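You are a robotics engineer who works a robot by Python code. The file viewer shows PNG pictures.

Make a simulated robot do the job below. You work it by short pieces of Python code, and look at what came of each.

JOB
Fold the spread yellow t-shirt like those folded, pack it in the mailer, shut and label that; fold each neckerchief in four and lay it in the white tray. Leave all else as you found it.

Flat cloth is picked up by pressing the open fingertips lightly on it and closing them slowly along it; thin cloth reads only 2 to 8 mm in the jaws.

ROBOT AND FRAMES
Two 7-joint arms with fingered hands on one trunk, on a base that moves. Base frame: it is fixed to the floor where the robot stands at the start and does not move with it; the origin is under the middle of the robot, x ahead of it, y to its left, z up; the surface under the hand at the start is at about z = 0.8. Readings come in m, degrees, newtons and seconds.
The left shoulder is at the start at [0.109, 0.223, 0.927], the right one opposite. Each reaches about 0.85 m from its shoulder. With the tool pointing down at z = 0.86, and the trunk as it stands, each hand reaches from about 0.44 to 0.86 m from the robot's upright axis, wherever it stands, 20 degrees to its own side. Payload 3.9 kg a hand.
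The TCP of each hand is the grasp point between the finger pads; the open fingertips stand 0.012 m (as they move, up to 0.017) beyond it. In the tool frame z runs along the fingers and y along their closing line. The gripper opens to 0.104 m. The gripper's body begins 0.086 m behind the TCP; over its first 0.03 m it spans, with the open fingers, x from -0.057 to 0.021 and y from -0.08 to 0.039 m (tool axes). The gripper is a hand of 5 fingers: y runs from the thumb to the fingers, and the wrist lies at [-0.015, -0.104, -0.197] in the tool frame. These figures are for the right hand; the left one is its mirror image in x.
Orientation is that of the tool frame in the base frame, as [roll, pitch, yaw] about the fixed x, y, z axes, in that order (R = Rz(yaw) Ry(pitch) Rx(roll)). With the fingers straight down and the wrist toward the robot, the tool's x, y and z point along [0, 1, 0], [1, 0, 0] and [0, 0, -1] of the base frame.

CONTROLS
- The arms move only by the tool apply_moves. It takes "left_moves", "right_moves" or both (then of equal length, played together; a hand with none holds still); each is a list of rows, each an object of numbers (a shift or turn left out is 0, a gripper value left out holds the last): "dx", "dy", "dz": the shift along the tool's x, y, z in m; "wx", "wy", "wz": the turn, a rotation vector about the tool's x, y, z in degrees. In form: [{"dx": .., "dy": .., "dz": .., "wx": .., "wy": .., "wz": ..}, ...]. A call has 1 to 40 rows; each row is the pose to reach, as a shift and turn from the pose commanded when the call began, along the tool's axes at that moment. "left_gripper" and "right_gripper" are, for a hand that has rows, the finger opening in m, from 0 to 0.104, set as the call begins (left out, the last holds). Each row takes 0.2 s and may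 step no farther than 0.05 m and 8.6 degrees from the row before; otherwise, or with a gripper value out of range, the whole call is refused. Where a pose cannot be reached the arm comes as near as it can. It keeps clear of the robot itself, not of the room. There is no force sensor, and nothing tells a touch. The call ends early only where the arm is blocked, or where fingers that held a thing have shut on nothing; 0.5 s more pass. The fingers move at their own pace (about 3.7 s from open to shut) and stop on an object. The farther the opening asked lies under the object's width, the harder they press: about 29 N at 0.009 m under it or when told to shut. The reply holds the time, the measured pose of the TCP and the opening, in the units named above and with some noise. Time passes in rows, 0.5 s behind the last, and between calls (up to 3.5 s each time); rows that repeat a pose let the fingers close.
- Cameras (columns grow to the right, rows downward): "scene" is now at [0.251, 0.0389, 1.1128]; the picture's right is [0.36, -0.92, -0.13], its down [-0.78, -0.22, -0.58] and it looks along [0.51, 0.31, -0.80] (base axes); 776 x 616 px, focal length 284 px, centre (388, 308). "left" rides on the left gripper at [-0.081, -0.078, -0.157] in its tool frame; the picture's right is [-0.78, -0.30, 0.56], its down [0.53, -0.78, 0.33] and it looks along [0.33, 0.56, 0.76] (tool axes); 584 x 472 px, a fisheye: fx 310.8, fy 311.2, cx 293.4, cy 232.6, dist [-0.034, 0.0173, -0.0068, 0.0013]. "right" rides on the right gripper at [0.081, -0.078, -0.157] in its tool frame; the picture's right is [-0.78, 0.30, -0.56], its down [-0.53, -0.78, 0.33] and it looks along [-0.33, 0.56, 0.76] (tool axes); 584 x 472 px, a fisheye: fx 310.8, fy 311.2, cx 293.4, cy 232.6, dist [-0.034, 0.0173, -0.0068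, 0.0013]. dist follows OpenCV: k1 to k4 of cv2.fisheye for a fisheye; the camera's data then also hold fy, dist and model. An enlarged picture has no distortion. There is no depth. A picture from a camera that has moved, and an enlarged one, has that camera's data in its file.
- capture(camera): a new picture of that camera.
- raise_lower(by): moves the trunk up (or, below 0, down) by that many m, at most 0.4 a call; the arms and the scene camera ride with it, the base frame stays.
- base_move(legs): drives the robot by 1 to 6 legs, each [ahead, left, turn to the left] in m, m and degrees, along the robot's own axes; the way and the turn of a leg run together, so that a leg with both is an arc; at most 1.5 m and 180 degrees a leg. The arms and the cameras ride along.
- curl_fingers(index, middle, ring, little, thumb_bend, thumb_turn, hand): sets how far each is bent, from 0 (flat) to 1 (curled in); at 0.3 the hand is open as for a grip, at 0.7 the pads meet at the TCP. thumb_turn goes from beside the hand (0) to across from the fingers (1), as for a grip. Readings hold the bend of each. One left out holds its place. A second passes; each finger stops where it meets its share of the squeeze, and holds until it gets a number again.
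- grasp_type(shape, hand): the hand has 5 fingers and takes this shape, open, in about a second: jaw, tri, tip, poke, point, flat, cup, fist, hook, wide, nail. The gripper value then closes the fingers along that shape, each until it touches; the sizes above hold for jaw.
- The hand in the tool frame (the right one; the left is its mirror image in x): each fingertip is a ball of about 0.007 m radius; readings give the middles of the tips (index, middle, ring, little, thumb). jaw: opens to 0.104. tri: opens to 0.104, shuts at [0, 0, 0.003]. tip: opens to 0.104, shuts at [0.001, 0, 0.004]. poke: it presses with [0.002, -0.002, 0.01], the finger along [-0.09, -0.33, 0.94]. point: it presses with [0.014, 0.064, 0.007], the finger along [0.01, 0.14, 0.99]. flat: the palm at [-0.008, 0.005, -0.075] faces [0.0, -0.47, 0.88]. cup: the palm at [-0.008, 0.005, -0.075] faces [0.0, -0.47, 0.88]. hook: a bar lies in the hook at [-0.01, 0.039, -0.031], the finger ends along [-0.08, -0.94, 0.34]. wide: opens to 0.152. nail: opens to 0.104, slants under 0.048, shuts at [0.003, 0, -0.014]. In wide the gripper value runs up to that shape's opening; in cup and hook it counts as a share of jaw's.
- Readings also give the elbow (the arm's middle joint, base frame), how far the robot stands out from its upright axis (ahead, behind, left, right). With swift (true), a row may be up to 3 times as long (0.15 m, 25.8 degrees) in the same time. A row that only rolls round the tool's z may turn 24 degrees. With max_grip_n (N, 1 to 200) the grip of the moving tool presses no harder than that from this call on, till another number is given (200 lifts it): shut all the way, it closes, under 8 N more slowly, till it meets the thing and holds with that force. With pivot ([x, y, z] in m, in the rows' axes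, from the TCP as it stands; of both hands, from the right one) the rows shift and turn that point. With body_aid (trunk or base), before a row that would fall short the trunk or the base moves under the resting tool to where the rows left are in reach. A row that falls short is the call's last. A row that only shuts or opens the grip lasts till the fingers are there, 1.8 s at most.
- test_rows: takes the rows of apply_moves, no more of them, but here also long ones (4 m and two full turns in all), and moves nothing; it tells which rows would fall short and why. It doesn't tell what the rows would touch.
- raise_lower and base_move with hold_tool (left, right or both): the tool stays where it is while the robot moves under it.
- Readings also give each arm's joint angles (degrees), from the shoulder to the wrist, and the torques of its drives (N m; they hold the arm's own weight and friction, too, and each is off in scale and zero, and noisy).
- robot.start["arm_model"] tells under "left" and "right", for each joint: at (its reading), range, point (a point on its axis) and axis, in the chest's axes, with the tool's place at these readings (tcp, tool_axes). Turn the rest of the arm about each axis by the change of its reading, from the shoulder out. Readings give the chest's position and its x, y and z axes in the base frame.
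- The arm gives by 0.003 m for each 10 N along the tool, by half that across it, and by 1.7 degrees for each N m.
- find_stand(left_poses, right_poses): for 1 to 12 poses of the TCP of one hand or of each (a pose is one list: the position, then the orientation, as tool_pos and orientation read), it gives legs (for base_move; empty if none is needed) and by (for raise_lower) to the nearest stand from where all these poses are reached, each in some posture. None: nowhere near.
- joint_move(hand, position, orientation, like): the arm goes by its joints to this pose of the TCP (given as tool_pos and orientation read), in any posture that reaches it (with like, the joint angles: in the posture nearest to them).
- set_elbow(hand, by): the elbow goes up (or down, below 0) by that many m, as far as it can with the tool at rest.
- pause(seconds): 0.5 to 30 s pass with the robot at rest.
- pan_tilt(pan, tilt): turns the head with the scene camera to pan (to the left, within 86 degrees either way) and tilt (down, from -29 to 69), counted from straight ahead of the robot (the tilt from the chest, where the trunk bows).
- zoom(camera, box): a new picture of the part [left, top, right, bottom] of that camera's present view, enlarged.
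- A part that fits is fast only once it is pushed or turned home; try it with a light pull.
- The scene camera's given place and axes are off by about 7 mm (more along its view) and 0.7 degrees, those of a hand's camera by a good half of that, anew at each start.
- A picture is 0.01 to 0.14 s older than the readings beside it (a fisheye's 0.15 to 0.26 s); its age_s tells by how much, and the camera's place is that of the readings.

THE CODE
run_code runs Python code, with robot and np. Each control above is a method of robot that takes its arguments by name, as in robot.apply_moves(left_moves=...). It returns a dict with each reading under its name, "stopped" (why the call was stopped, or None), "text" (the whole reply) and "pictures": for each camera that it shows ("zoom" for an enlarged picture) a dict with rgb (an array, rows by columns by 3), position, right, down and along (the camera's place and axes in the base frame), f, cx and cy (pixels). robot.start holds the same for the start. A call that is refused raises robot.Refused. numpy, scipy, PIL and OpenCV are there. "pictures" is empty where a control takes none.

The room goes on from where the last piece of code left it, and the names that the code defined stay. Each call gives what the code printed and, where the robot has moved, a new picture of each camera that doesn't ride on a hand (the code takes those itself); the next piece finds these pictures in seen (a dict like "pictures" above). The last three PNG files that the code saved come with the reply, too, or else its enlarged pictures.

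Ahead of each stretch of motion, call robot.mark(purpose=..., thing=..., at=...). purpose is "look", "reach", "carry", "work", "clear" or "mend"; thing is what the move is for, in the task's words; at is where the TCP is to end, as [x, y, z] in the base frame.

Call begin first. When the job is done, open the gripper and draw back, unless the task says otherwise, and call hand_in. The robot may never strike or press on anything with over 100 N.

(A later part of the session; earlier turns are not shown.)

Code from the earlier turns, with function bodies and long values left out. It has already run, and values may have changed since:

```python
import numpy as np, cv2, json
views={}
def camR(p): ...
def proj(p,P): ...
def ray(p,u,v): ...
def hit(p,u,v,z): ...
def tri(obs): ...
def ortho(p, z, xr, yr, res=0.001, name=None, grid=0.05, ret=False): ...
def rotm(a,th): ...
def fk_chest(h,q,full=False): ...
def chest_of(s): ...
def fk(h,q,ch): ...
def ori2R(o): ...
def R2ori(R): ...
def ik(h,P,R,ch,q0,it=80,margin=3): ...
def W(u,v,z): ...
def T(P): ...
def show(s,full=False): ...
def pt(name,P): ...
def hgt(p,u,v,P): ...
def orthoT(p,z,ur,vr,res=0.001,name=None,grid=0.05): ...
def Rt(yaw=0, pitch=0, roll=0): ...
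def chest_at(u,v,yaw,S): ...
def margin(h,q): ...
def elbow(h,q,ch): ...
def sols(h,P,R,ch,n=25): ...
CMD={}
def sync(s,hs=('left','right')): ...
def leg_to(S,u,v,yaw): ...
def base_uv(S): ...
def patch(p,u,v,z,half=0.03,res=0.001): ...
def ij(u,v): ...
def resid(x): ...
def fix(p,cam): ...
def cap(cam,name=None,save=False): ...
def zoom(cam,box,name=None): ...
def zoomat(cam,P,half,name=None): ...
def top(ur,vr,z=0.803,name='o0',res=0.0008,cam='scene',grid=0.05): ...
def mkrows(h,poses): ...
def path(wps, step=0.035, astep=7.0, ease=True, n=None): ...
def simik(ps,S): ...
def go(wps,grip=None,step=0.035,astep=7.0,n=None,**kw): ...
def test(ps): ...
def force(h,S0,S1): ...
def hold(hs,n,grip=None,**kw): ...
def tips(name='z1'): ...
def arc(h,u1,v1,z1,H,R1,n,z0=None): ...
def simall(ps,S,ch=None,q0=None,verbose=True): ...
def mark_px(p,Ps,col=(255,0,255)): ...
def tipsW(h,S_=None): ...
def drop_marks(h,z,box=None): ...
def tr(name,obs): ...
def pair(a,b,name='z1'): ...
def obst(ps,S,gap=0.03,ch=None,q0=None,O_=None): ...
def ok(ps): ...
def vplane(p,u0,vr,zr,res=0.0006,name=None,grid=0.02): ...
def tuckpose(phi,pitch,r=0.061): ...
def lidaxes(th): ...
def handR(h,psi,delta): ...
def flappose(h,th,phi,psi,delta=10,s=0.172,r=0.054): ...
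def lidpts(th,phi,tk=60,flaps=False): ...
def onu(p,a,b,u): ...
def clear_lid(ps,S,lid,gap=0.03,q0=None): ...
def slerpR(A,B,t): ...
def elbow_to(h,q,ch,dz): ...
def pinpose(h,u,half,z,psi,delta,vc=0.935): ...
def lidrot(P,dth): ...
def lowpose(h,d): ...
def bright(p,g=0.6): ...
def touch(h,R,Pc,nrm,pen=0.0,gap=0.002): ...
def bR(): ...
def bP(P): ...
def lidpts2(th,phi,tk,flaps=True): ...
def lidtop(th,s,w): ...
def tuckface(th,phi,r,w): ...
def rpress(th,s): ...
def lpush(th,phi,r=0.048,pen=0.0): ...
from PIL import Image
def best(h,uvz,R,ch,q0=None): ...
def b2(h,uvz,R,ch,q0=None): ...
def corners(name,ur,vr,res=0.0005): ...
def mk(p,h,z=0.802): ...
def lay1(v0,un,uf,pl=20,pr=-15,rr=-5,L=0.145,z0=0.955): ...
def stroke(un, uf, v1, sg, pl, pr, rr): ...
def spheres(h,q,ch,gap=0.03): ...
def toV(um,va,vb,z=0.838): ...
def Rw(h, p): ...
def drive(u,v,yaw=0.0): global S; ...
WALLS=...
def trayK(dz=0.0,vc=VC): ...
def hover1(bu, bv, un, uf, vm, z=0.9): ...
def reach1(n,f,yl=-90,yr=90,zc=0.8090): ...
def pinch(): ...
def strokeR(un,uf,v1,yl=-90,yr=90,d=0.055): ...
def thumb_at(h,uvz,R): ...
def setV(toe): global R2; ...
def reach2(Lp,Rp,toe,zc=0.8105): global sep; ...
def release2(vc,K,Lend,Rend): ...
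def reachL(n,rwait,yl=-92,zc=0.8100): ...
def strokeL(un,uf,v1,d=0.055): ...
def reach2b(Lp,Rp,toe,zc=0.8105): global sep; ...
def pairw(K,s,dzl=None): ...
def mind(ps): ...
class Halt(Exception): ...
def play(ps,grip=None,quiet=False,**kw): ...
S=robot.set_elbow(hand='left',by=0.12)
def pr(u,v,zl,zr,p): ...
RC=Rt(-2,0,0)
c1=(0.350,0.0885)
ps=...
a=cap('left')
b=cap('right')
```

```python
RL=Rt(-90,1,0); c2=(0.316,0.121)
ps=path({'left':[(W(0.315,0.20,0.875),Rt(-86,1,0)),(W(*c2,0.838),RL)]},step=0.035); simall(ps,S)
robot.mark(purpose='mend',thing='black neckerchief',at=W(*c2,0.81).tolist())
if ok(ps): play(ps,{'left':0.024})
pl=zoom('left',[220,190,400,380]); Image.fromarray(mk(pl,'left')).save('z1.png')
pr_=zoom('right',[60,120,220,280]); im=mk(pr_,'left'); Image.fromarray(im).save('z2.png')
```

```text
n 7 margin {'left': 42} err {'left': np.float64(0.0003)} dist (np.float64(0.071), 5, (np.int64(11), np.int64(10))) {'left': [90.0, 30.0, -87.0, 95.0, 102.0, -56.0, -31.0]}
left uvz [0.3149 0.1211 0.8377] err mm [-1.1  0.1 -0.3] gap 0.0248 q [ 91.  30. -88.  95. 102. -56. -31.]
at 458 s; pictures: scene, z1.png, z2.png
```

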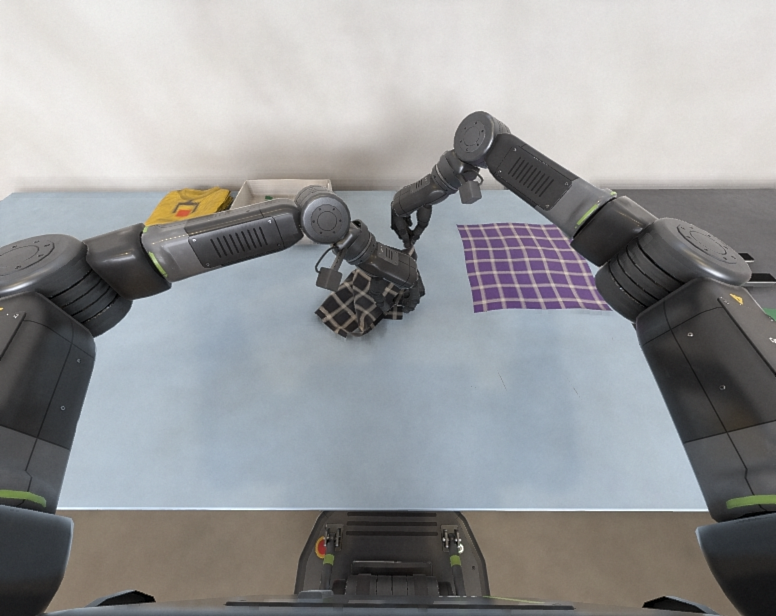

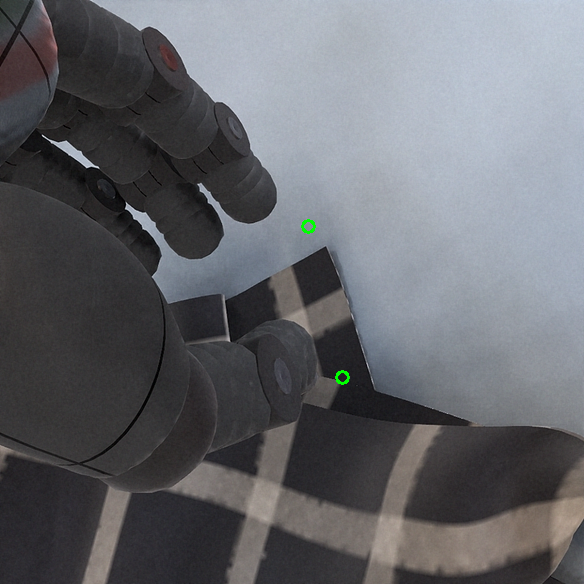

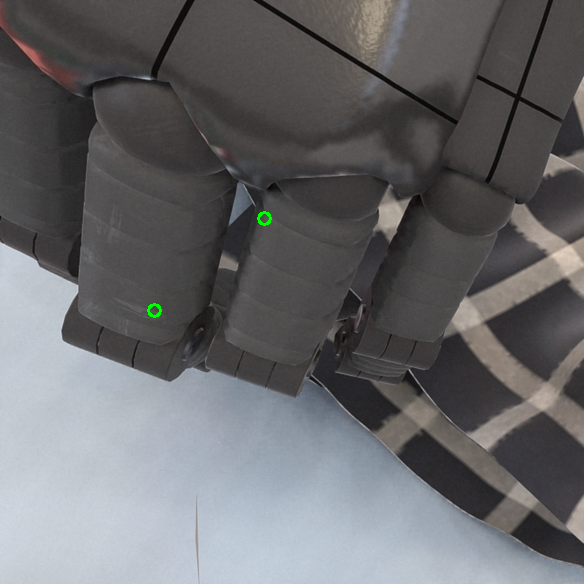

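```python
RLt=Rt(-90,10,0)
pts=[(0.316,0.126,0.818),(0.316,0.125,0.8062),(0.310,0.124,0.8062),(0.299,0.122,0.8062),(0.288,0.120,0.8062),(0.281,0.119,0.8062),(0.281,0.120,0.822)]
L=[thumb_at('left',x,RLt) for x in pts]; L=[(0.5*(CMD['left'][0]+L[0][0]),Rt(-90,6,0))]+L
play({'left':L})
pl=zoom('left',[200,170,420,400]); Image.fromarray(mk(pl,'left')).save('z1.png')
orthoT(pl,0.802,(0.25,0.36),(0.06,0.22),0.00025,'o1',0.02)
```

```text
left uvz [0.28   0.1009 0.8291] err mm [-1.   0.2  0.2] gap 0.0232 q [ 86.  34. -87. 103. 100. -46. -29.]
at 460 s; pictures: scene, z1.png, o1.png
```

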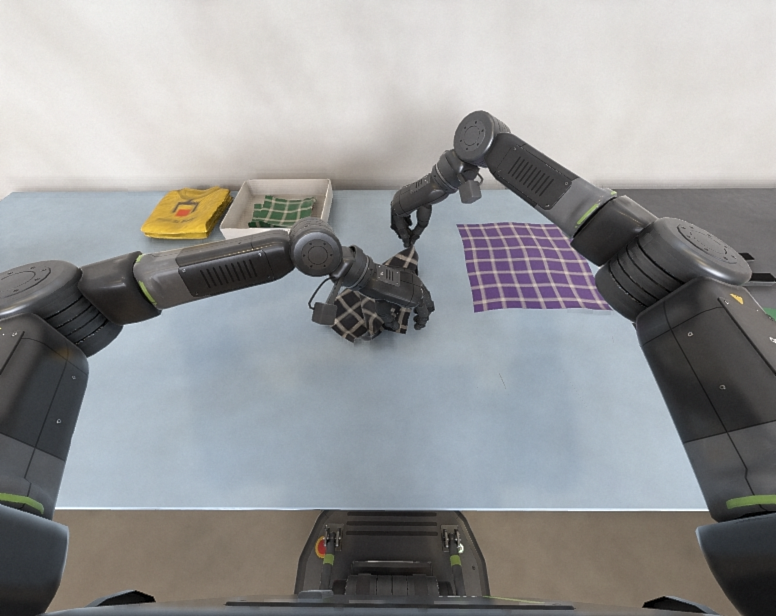

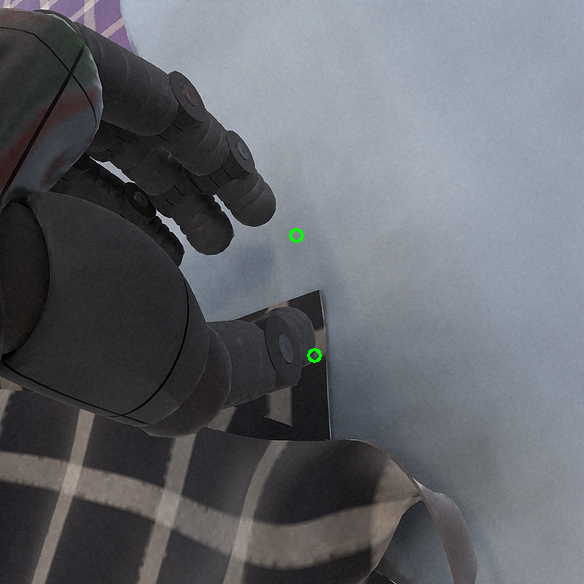

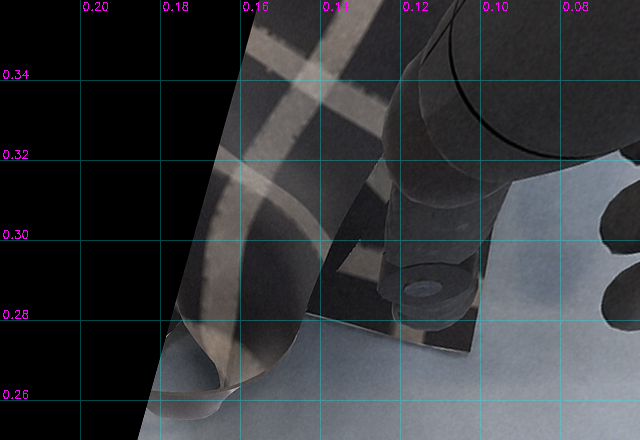

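```python
RL=Rt(-100,0.5,0); c2=(0.2865,0.1105)
ps={'left':[(W(0.283,0.105,0.823),Rt(-95,5,0)),(W(*c2,0.817),RL),(W(*c2,0.8100),RL)]}
play(ps)
a0=zoom('left',[220,190,400,380])
hold(['left'],1,{'left':0.0},max_grip_n=6); print(S['left_fingertips'])
a=zoom('left',[220,190,400,380]); pair(a0,a,'z1')
```

```text
left uvz [0.2857 0.1104 0.8127] err mm [-0.8 -0.1  2.7] gap 0.0232 q [ 88.  28. -88.  96. 103. -57. -39.]
left uvz [0.2864 0.1102 0.813 ] err mm [-0.1 -0.3  3. ] gap 0.0 q [ 88.  28. -88.  96. 103. -57. -39.]
[[-0.0068, 0.0051, 0.0049], [0.0118, 0.0012, 0.0045], [0.0276, -0.0001, 0.0003], [0.043, 0.0026, -0.0115], [0.0002, -0.0067, 0.0042]]
at 463 s; pictures: scene, z1.png
```

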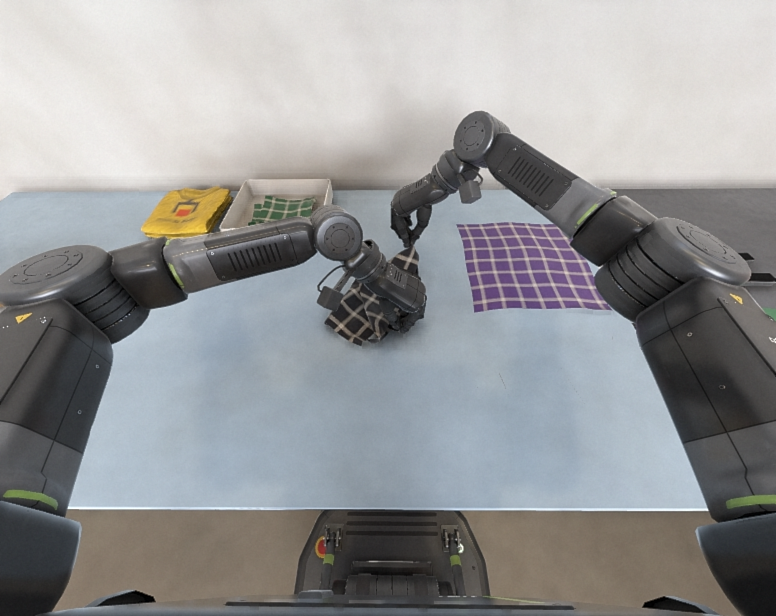

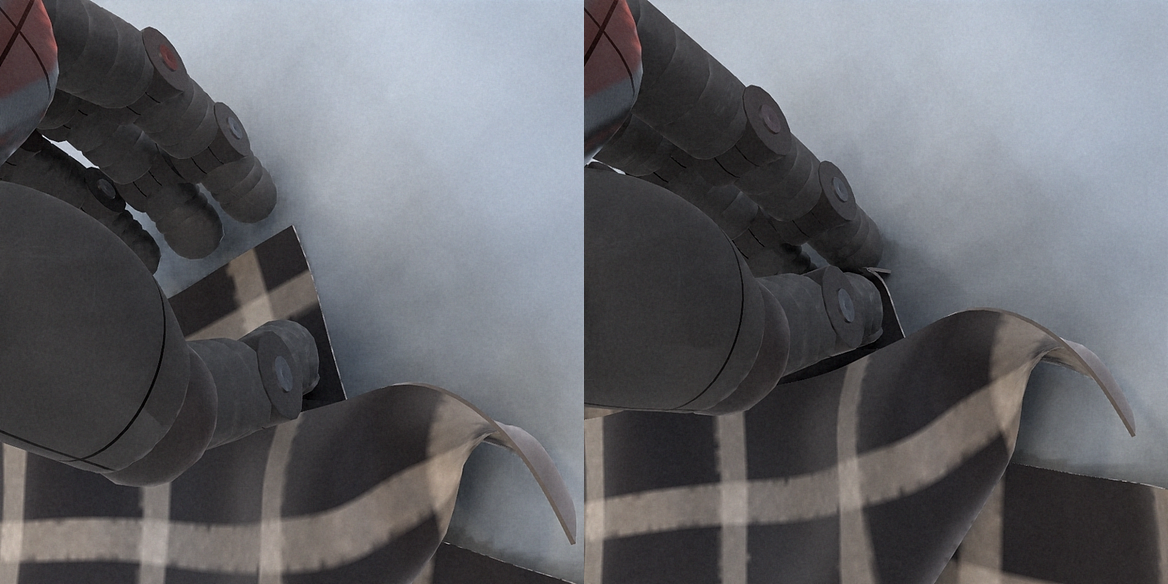

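```python
RL,RR=Rt(-90,0,0),Rt(88,0,0)
ps=path({'left':[(W(0.272,0.106,0.865),Rt(-96,0,0)),(W(0.255,0.09,0.96),RL),(W(0.245,0.05,1.09),Rt(-90,6,0))],'right':[(W(0.458,0.094,0.895),Rt(85,0,0)),(W(0.45,0.085,0.965),RR),(W(0.443,0.05,1.09),Rt(88,6,-6))]},step=0.024)
simall(ps,S)
k=4; p1={h:ps[h][:k] for h in ps}; p2={h:ps[h][k:] for h in ps}
if ok(ps):
    play(p1,max_grip_n=11)
    a=zoom('left',[180,150,460,430]); b=zoom('right',[60,100,340,380]); pair(a,b,'z1')
```

```text
n 14 margin {'left': 39, 'right': 29} err {'left': np.float64(0.0002), 'right': np.float64(0.0003)} dist (np.float64(0.07), 13, (np.int64(11), np.int64(15))) {'left': [114.0, 21.0, -73.0, 96.0, 116.0, -68.0, -11.0], 'right': [108.0, 22.0, -66.0, 55.0, 112.0, -86.0, -50.0]}
left uvz [0.2664 0.1028 0.8867] err mm [-1.  -0.5 -0.1] gap 0.0 q [ 96.  29. -86. 103. 103. -59. -24.]
right uvz [0.4562 0.0934 0.9076] err mm [ 0.1  0.  -0.3] gap 0.0 q [ 94.  17. -75.  55. 107. -75. -50.]
at 465 s; pictures: scene, z1.png
```

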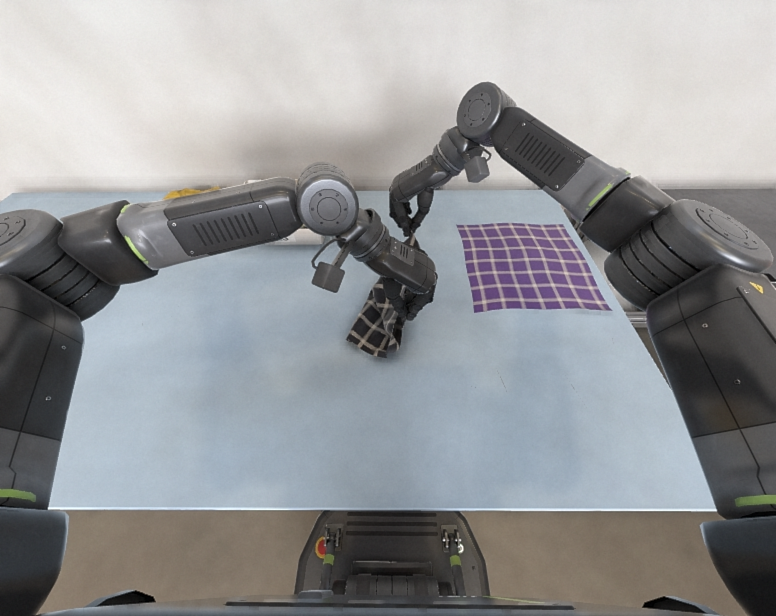

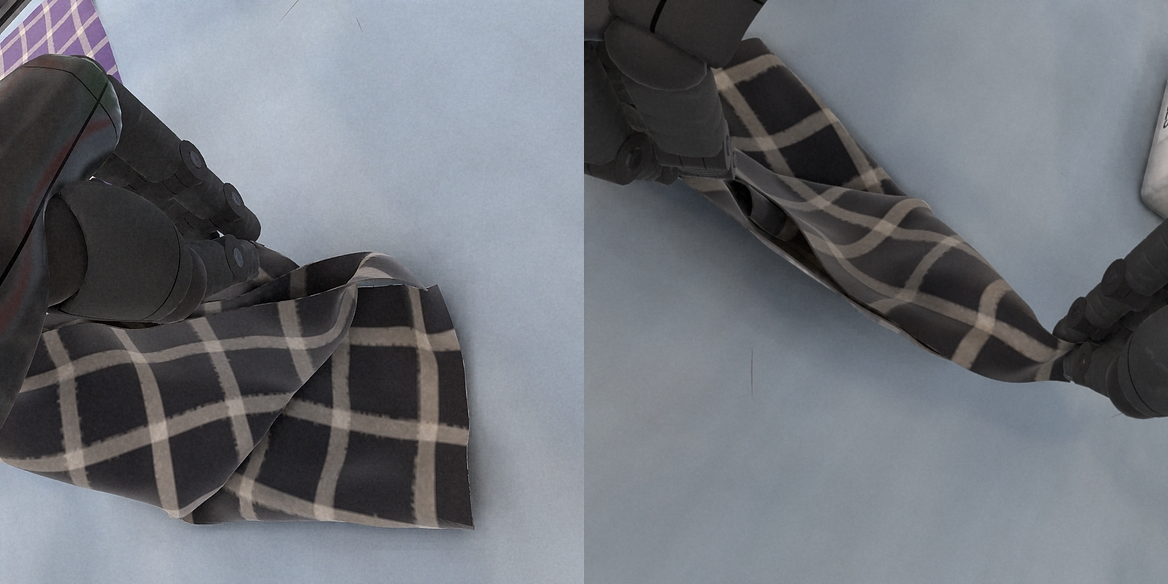

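```python
play(p2)
a=cap('left'); b=cap('right'); pair(a,b,'z1')
```

```text
left uvz [0.2438 0.0498 1.09  ] err mm [-1.2 -0.2 -0. ] gap 0.0 q [114.  21. -74.  96. 115. -67. -10.]
right uvz [0.4422 0.0496 1.0898] err mm [-0.8 -0.4 -0.2] gap 0.0 q [108.  22. -66.  55. 112. -87. -50.]
at 468 s; pictures: scene, z1.png
```

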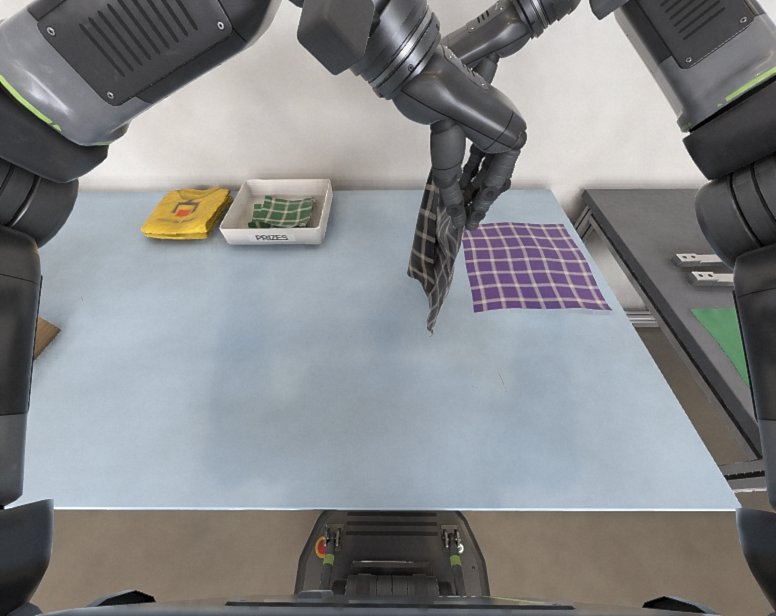

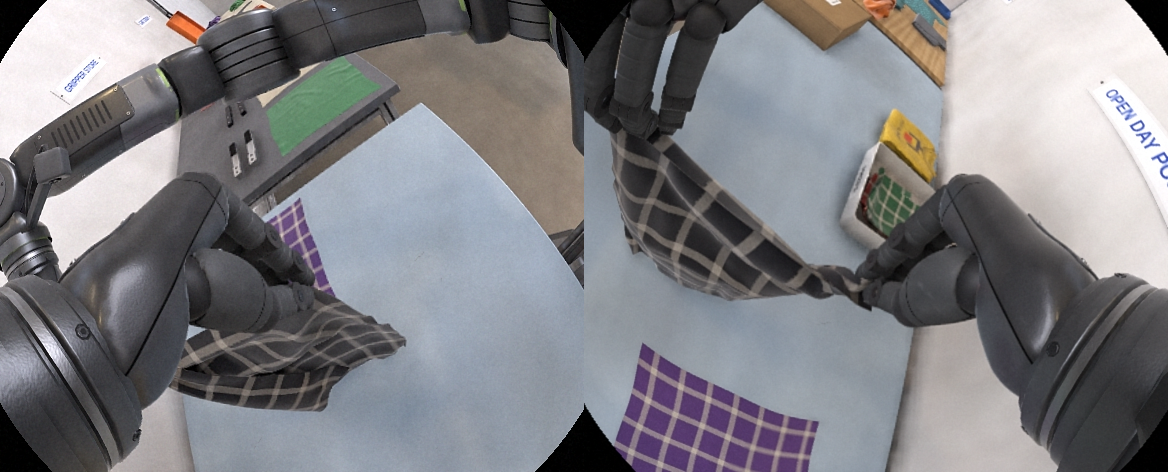

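```python
a=zoom('left',[150,250,430,440],'z1'); b=zoom('right',[10,100,320,340],'z2'); sc=zoom('scene',[360,160,520,350],'z3')
```

```text
at 470 s; pictures: z1.png, z2.png, z3.png
```

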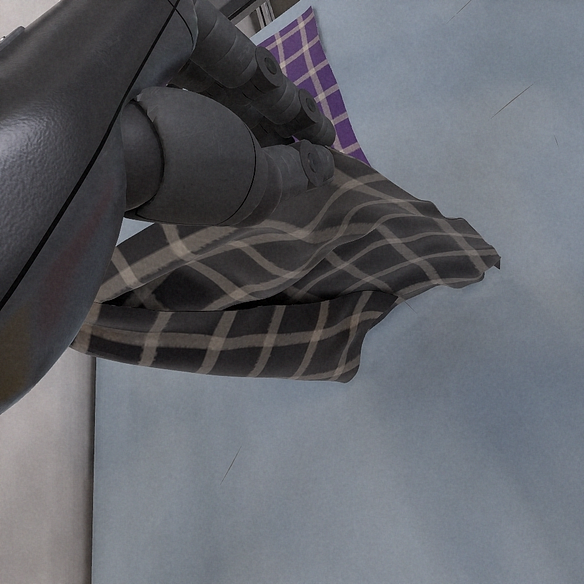

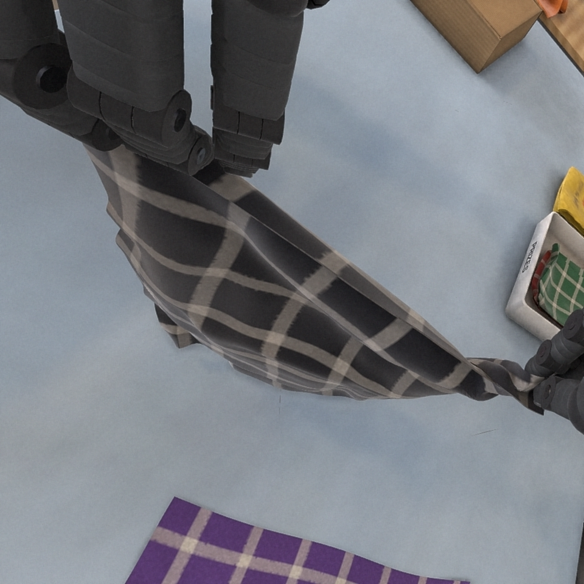

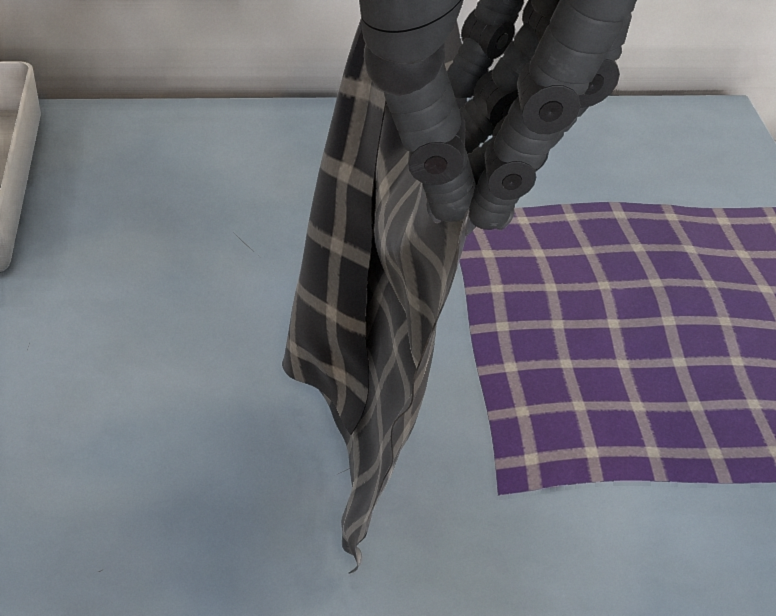

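```python
ps=path({'left':[(W(0.247,0.075,1.092),Rt(-90,4,0)),(W(0.25,0.10,1.092),Rt(-92,0,0))],'right':[(W(0.444,0.075,1.092),Rt(55,6,0)),(W(0.446,0.10,1.092),Rt(20,8,6))]},step=0.024,astep=7)
simall(ps,S); m=mind(ps); print(m)
if m.min()>0.0 and ok(ps):
    play(ps)
    a=zoom('left',[150,250,430,440]); b=zoom('right',[10,100,400,460]); pair(a,b,'z1'); sc=zoom('scene',[300,130,500,370],'z3')
```

```text
n 11 margin {'left': 39, 'right': 31} err {'left': np.float64(0.0001), 'right': np.float64(0.0)} dist (np.float64(-0.007), 10, (np.int64(14), np.int64(15))) {'left': [115.0, 25.0, -73.0, 95.0, 119.0, -76.0, -16.0], 'right': [117.0, 25.0, -83.0, 83.0, 80.0, -69.0, 44.0]}
[ 0.064  0.054  0.045  0.036  0.026  0.017  0.01   0.006  0.    -0.006
 -0.007]
at 470 s; pictures: none, as the robot has not moved
```

```python
ps=path({'left':[(W(0.247,0.075,1.092),Rt(-90,8,0)),(W(0.25,0.10,1.092),Rt(-92,12,0))],'right':[(W(0.444,0.075,1.092),Rt(55,8,4)),(W(0.446,0.10,1.092),Rt(22,8,16))]},step=0.024,astep=7)
simall(ps,S); m=mind(ps); print(m)
if m.min()>0.005 and ok(ps):
    play(ps)
    a=zoom('left',[150,250,430,440]); b=zoom('right',[10,100,400,460]); pair(a,b,'z1'); sc=zoom('scene',[300,130,500,370],'z3')
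```

```text
n 11 margin {'left': 44, 'right': 31} err {'left': np.float64(0.0001), 'right': np.float64(0.0003)} dist (np.float64(0.033), 8, (np.int64(12), np.int64(15))) {'left': [108.0, 31.0, -69.0, 100.0, 120.0, -67.0, -18.0], 'right': [113.0, 28.0, -80.0, 81.0, 88.0, -64.0, 40.0]}
[0.066 0.058 0.052 0.047 0.044 0.039 0.036 0.034 0.033 0.033 0.034]
left uvz [0.2486 0.1007 1.0914] err mm [-1.4  0.7 -0.6] gap 0.0 q [109.  31. -69. 100. 120. -67. -18.]
right uvz [0.4457 0.0994 1.0917] err mm [-0.3 -0.6 -0.3] gap 0.0 q [114.  29. -81.  82.  88. -64.  39.]
at 474 s; pictures: scene, z1.png, z3.png
```

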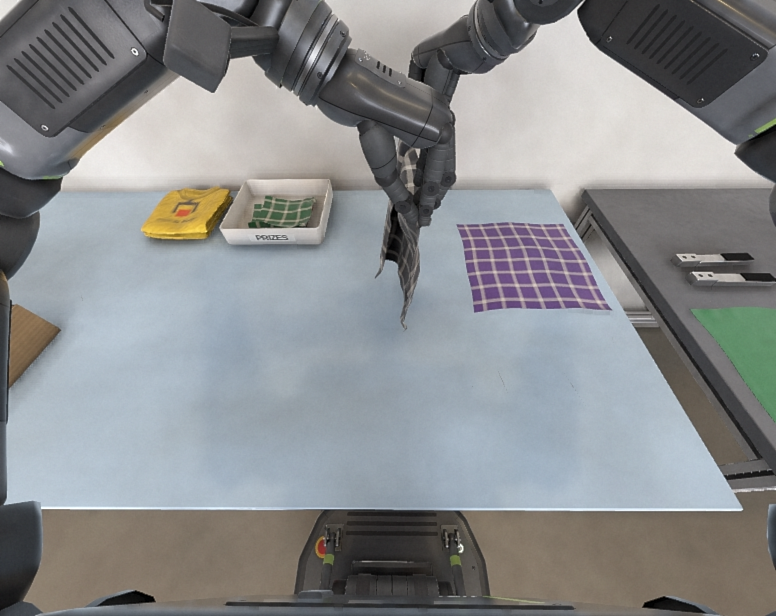

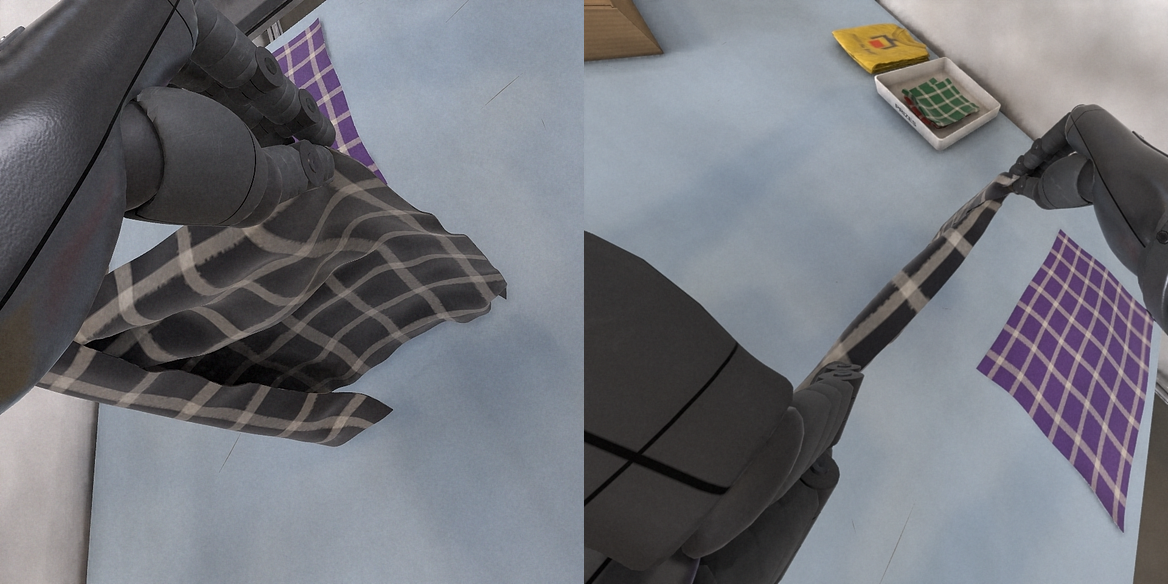

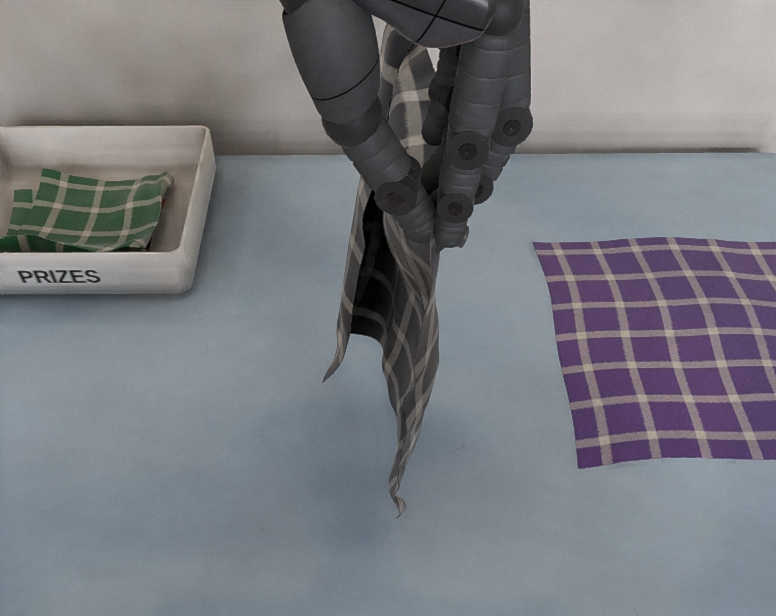

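```python
un,uf=0.245,0.443
def two(K): return {'left':[(W(un,v,z),Rt(-92,pl,0)) for v,z,pl,rr in K],'right':[(W(uf,v,z),Rt(22,8,rr)) for v,z,pl,rr in K]}
p1=path(two([(0.22,1.10,12,16),(0.31,1.093,10,16)]),step=0.032); old=dict(CMD)
for h in p1: CMD[h]=p1[h][-1]
p2=path(two([(0.295,1.06,8,16),(0.24,1.0,2,16),(0.165,0.928,-6,16),(0.095,0.866,-12,16),(0.035,0.823,-14,16)]),step=0.024); CMD.update(old)
ps={h:p1[h]+[p1[h][-1]]+p2[h] for h in p1}
simall(ps,S); obst(ps,S,0.0,O_=WALLS); m=mind(ps); print(m.min())
robot.mark(purpose='mend',thing='black neckerchief',at=W(0.345,0.035,0.823).tolist())
if m.min()>0.0 and ok(ps):
    play(ps)
    top((0.18,0.56),(-0.02,0.36),z=0.802,name='o0',res=0.0005)
    a=cap('left'); b=cap('right'); pair(a,b,'z1')
```

```text
n 27 margin {'left': 29, 'right': 18} err {'left': np.float64(0.0003), 'right': np.float64(0.0001)} dist (np.float64(0.004), 26, (np.int64(14), np.int64(15))) {'left': [93.0, 11.0, -91.0, 96.0, 88.0, -66.0, -8.0], 'right': [93.0, 41.0, -98.0, 93.0, 69.0, -34.0, 45.0]}
left {}
right {}
0.004
left uvz [0.2451 0.0349 0.8225] err mm [ 0.1 -0.1 -0.5] gap 0.0 q [ 94.  11. -91.  96.  88. -65.  -8.]
right uvz [0.4439 0.0348 0.8235] err mm [ 0.9 -0.2  0.5] gap 0.0 q [ 93.  41. -97.  93.  69. -34.  44.]
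at 480 s; pictures: scene, o0.png, z1.png
```

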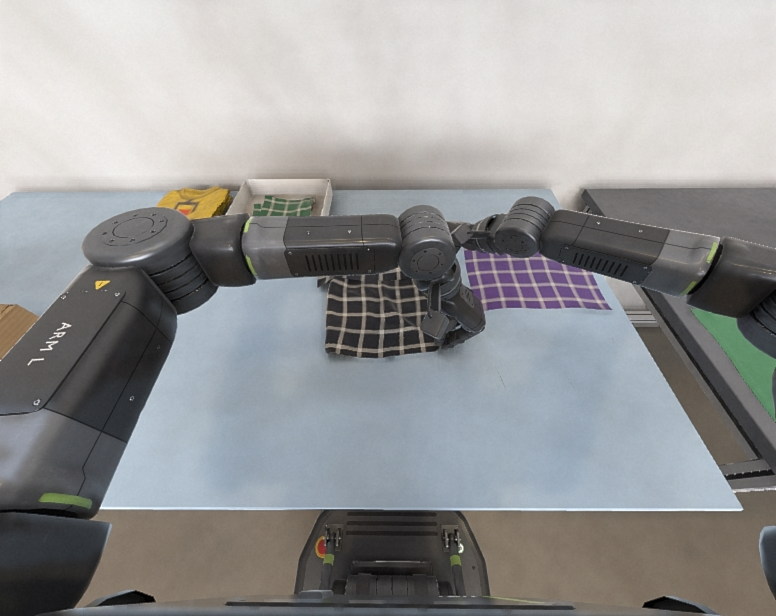

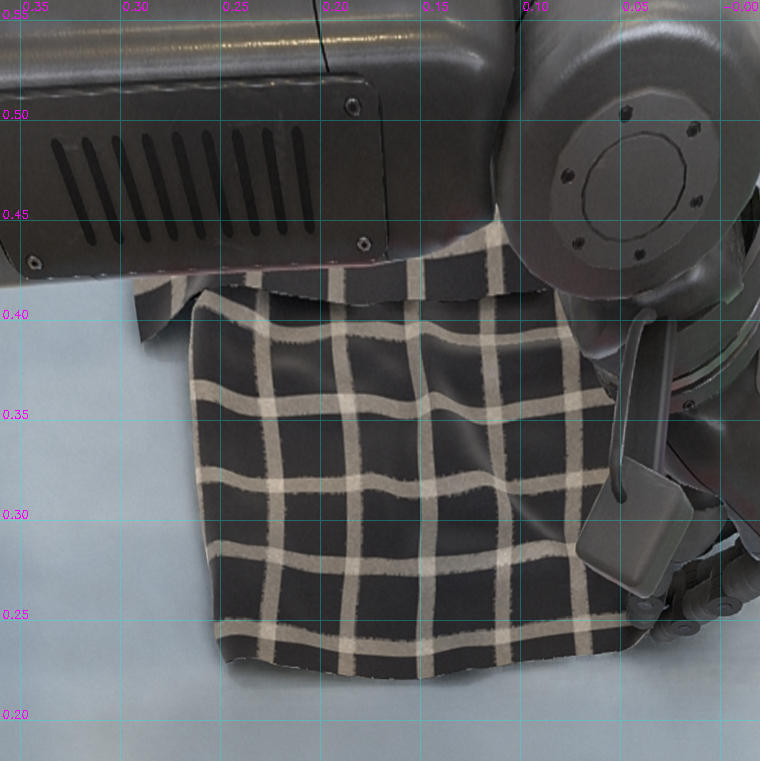

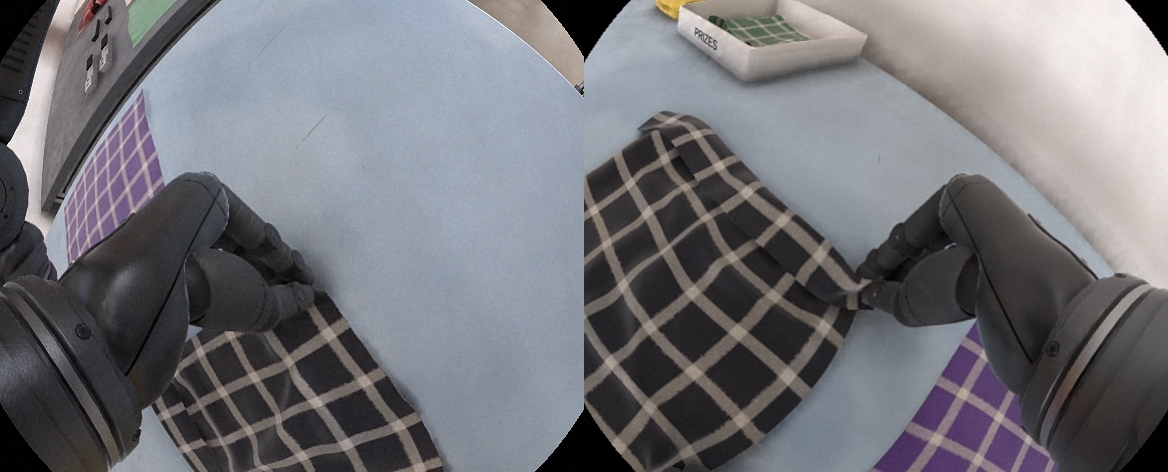

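```python
ps=path({'left':[(W(un,0.015,0.818),Rt(-92,-5,0)),(W(un,-0.005,0.819),Rt(-92,0,0)),(W(un-0.01,0.02,0.87),Rt(-90,0,0)),(W(un-0.01,0.16,0.885),Rt(-90,4,0))],
         'right':[(W(uf+0.02,0.033,0.818),Rt(22,5,8)),(W(uf+0.055,0.033,0.819),Rt(22,5,4)),(W(uf+0.035,0.05,0.865),Rt(35,5,2)),(W(0.41,0.11,0.865),Rt(60,5,0))]},step=0.022)
ps={h:[CMD[h]]*3+ps[h] for h in ps}
simall(ps,S); m=mind(ps); print(m.min())
if m.min()>0.0 and ok(ps):
    play(ps,{'left':0.03,'right':0.022})
    top((0.18,0.56),(-0.02,0.36),z=0.802,name='o0',res=0.0005)
    a=cap('left'); b=cap('right'); pair(a,b,'z1')
```

```text
n 16 margin {'left': 27, 'right': 47} err {'left': np.float64(0.0003), 'right': np.float64(0.0001)} dist (np.float64(0.004), 0, (np.int64(14), np.int64(15))) {'left': [89.0, 44.0, -79.0, 117.0, 100.0, -58.0, -21.0], 'right': [98.0, 30.0, -94.0, 88.0, 92.0, -44.0, -3.0]}
0.004
left uvz [0.2342 0.1596 0.8842] err mm [-0.8 -0.4 -0.8] gap 0.0304 q [ 89.  43. -80. 117.  99. -58. -20.]
right uvz [0.411  0.1101 0.8646] err mm [ 1.   0.1 -0.4] gap 0.0226 q [ 98.  31. -95.  88.  93. -44.  -3.]
at 486 s; pictures: scene, o0.png, z1.png
```

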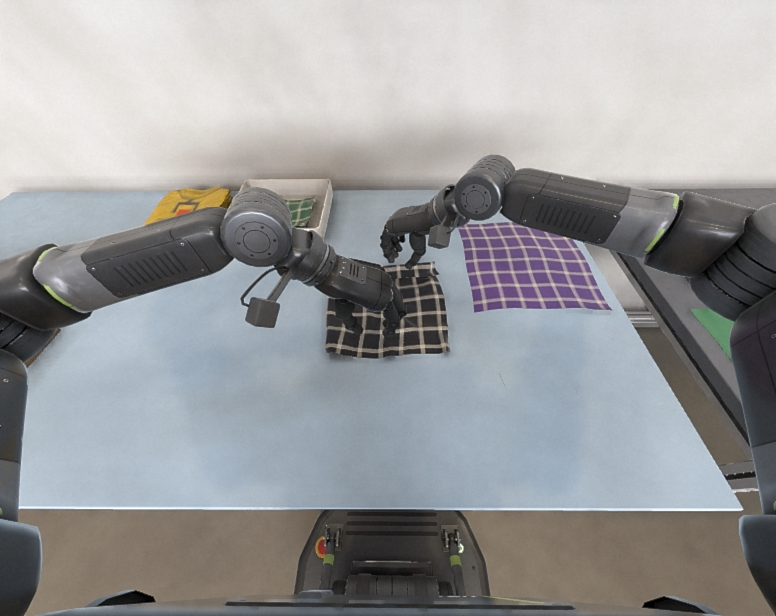

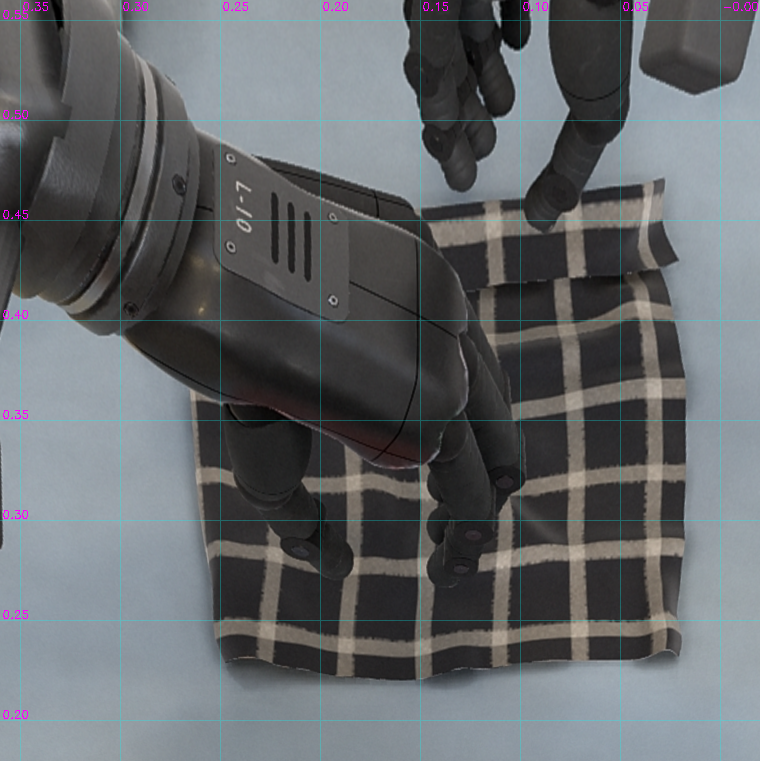

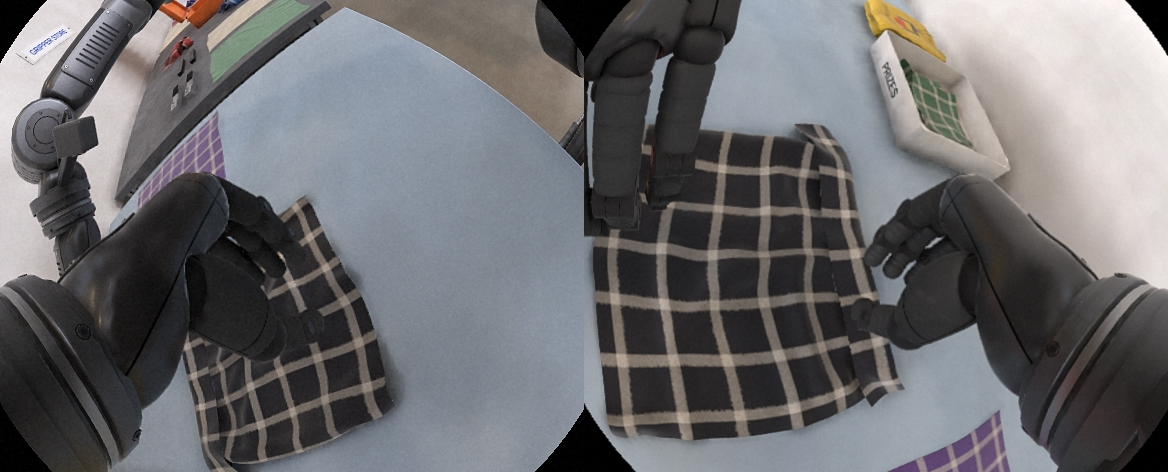

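```python
import inspect
p=cap('scene','sc',save=True)
top((0.15,0.65),(-0.08,0.38),0.803,'o0',0.0007)
a=cap('left','hl'); b=cap('right','hr'); pair(a,b,'z1')
print(base_uv(S),S['clock'],T(CMD['left'][0]),T(CMD['right'][0]),T(S['left_elbow']),T(S['right_elbow']))
```

```text
[-0.1574  0.1246  0.    ] 485.6 [0.235 0.16  0.885] [0.41  0.11  0.865] [0.13959946 0.55859936 1.041     ] [ 0.18247744 -0.24629907  1.076     ]
at 486 s; pictures: sc.png, o0.png, z1.png
```

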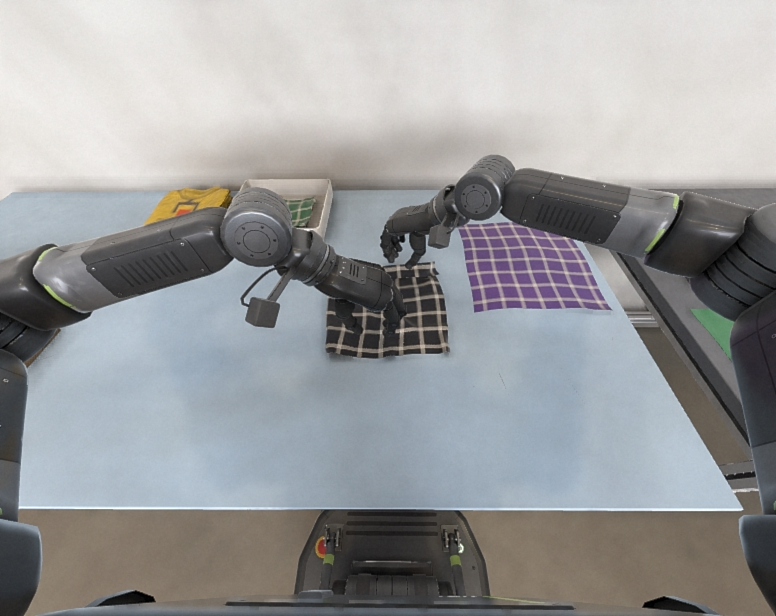

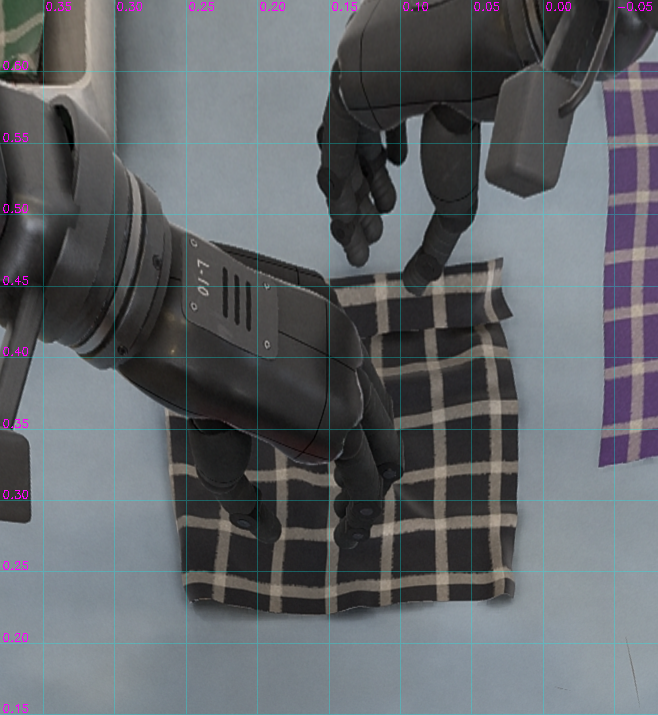

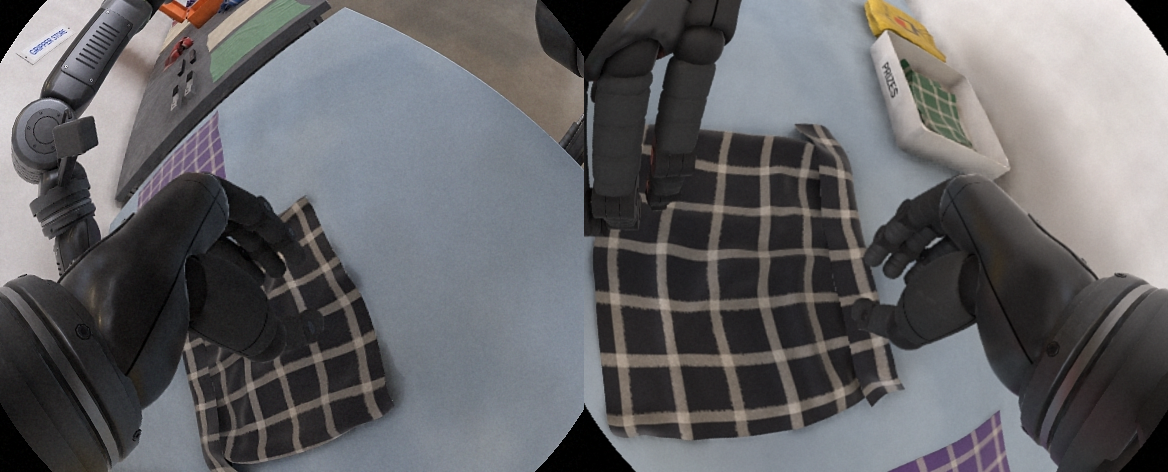

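```python
z=zoom('right',[130,90,390,440],'z2')
orthoT(views['hr'],0.803,(0.15,0.60),(-0.08,0.38),0.0007,'o1')
zz=zoom('scene',[370,240,470,320],'z3')
print(S['right_fingertips'],S['left_fingertips'])
```

```text
[[0.0063, 0.0173, 0.0042], [-0.0104, 0.0176, 0.0043], [-0.0281, 0.0173, -0.0003], [-0.0434, 0.0214, -0.0113], [-0.0004, -0.0193, 0.0021]] [[-0.0059, 0.0222, 0.0038], [0.0102, 0.0224, 0.0048], [0.0275, 0.0213, 0.0], [0.0426, 0.0239, -0.0119], [-0.0004, -0.0239, 0.003]]
at 486 s; pictures: z2.png, o1.png, z3.png
```

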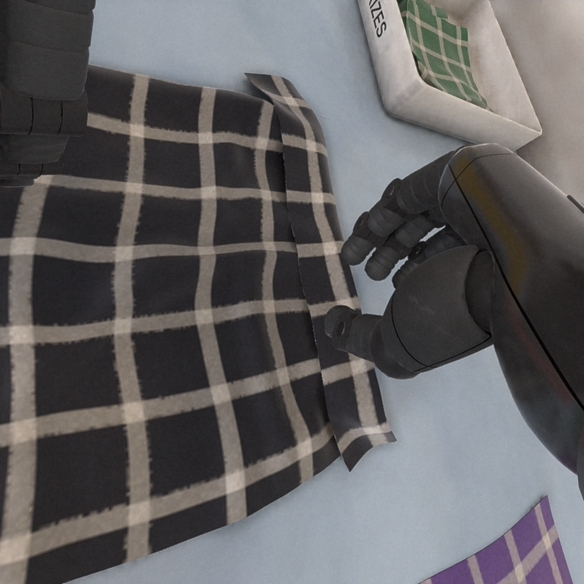

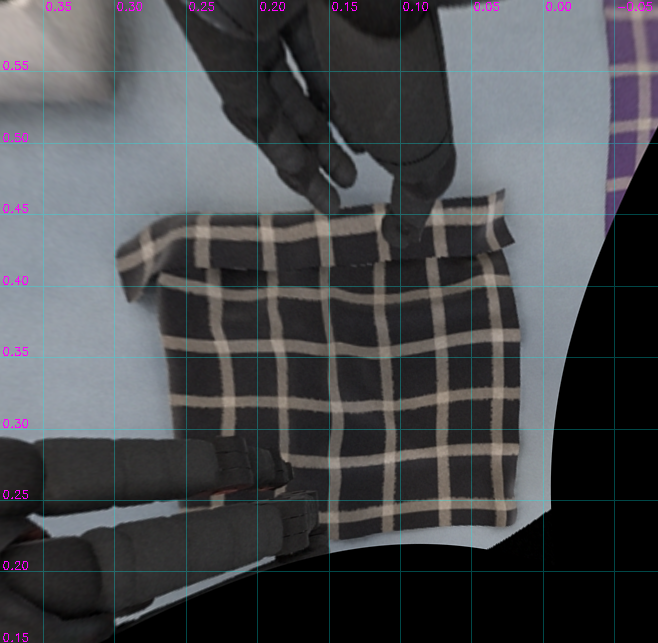

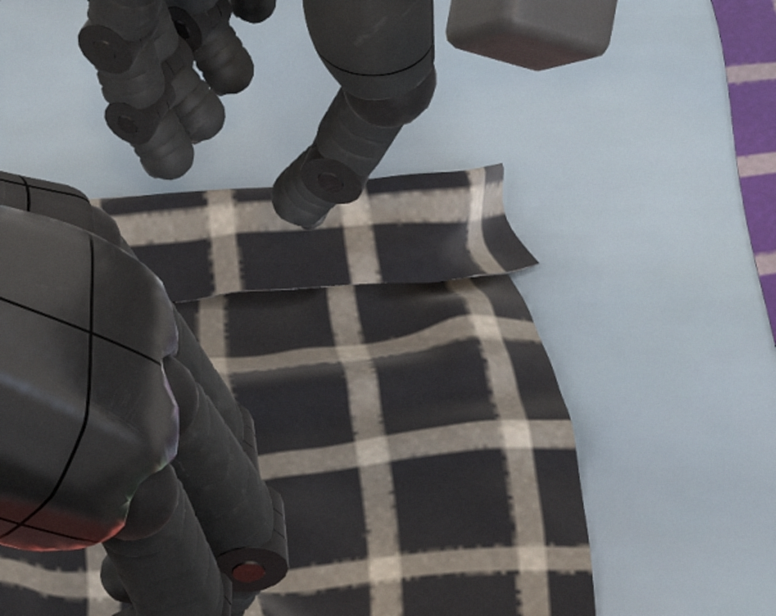

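```python
nb=(0.240,0.153)
for yr in (65,75,85):
    psA=path({'left':[(W(nb[0],nb[1]+0.002,0.84),Rt(-91,0,0)),(W(nb[0],nb[1],0.8105),Rt(-91,0,0))],
              'right':[(W(0.392,0.14,0.84),Rt(yr-3,0,0)),(W(0.388,0.15,0.8165),Rt(yr,0,0))]},step=0.02)
    print(yr,len(psA['left']),mind(psA)); simall(psA,S); obst(psA,S,0.08,O_=WALLS); print(ok(psA))
print(np.round(T(tipsW('right')),4))
```

```text
65 5 [0.043 0.028 0.02  0.02  0.02 ]
n 5 margin {'left': 28, 'right': 46} err {'left': np.float64(0.0002), 'right': np.float64(0.0003)} dist (np.float64(0.02), 3, (np.int64(12), np.int64(15))) {'left': [84.0, 39.0, -86.0, 113.0, 92.0, -55.0, -22.0], 'right': [96.0, 23.0, -98.0, 85.0, 91.0, -44.0, -3.0]}
left {}
right {}
True
75 5 [0.046 0.04  0.037 0.035 0.035]
n 5 margin {'left': 28, 'right': 45} err {'left': np.float64(0.0002), 'right': np.float64(0.0003)} dist (np.float64(0.035), 3, (np.int64(12), np.int64(15))) {'left': [84.0, 39.0, -86.0, 113.0, 92.0, -55.0, -22.0], 'right': [93.0, 22.0, -94.0, 80.0, 100.0, -49.0, -22.0]}
left {}
right {}
True
85 6 [0.049 0.053 0.053 0.054 0.052 0.052]
n 6 margin {'left': 28, 'right': 43} err {'left': np.float64(0.0003), 'right': np.float64(0.0001)} dist (np.float64(0.049), 0, (np.int64(11), np.int64(15))) {'left': [84.0, 39.0, -86.0, 113.0, 92.0, -55.0, -22.0], 'right': [92.0, 20.0, -91.0, 75.0, 107.0, -54.0, -38.0]}
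left {}
right {}
True
[[0.4143 0.1285 0.8619]
 [0.429  0.1205 0.8619]
 [0.4439 0.111  0.8664]
 [0.4588 0.1061 0.8777]
 [0.4018 0.0934 0.8608]]
at 486 s; pictures: scene
```

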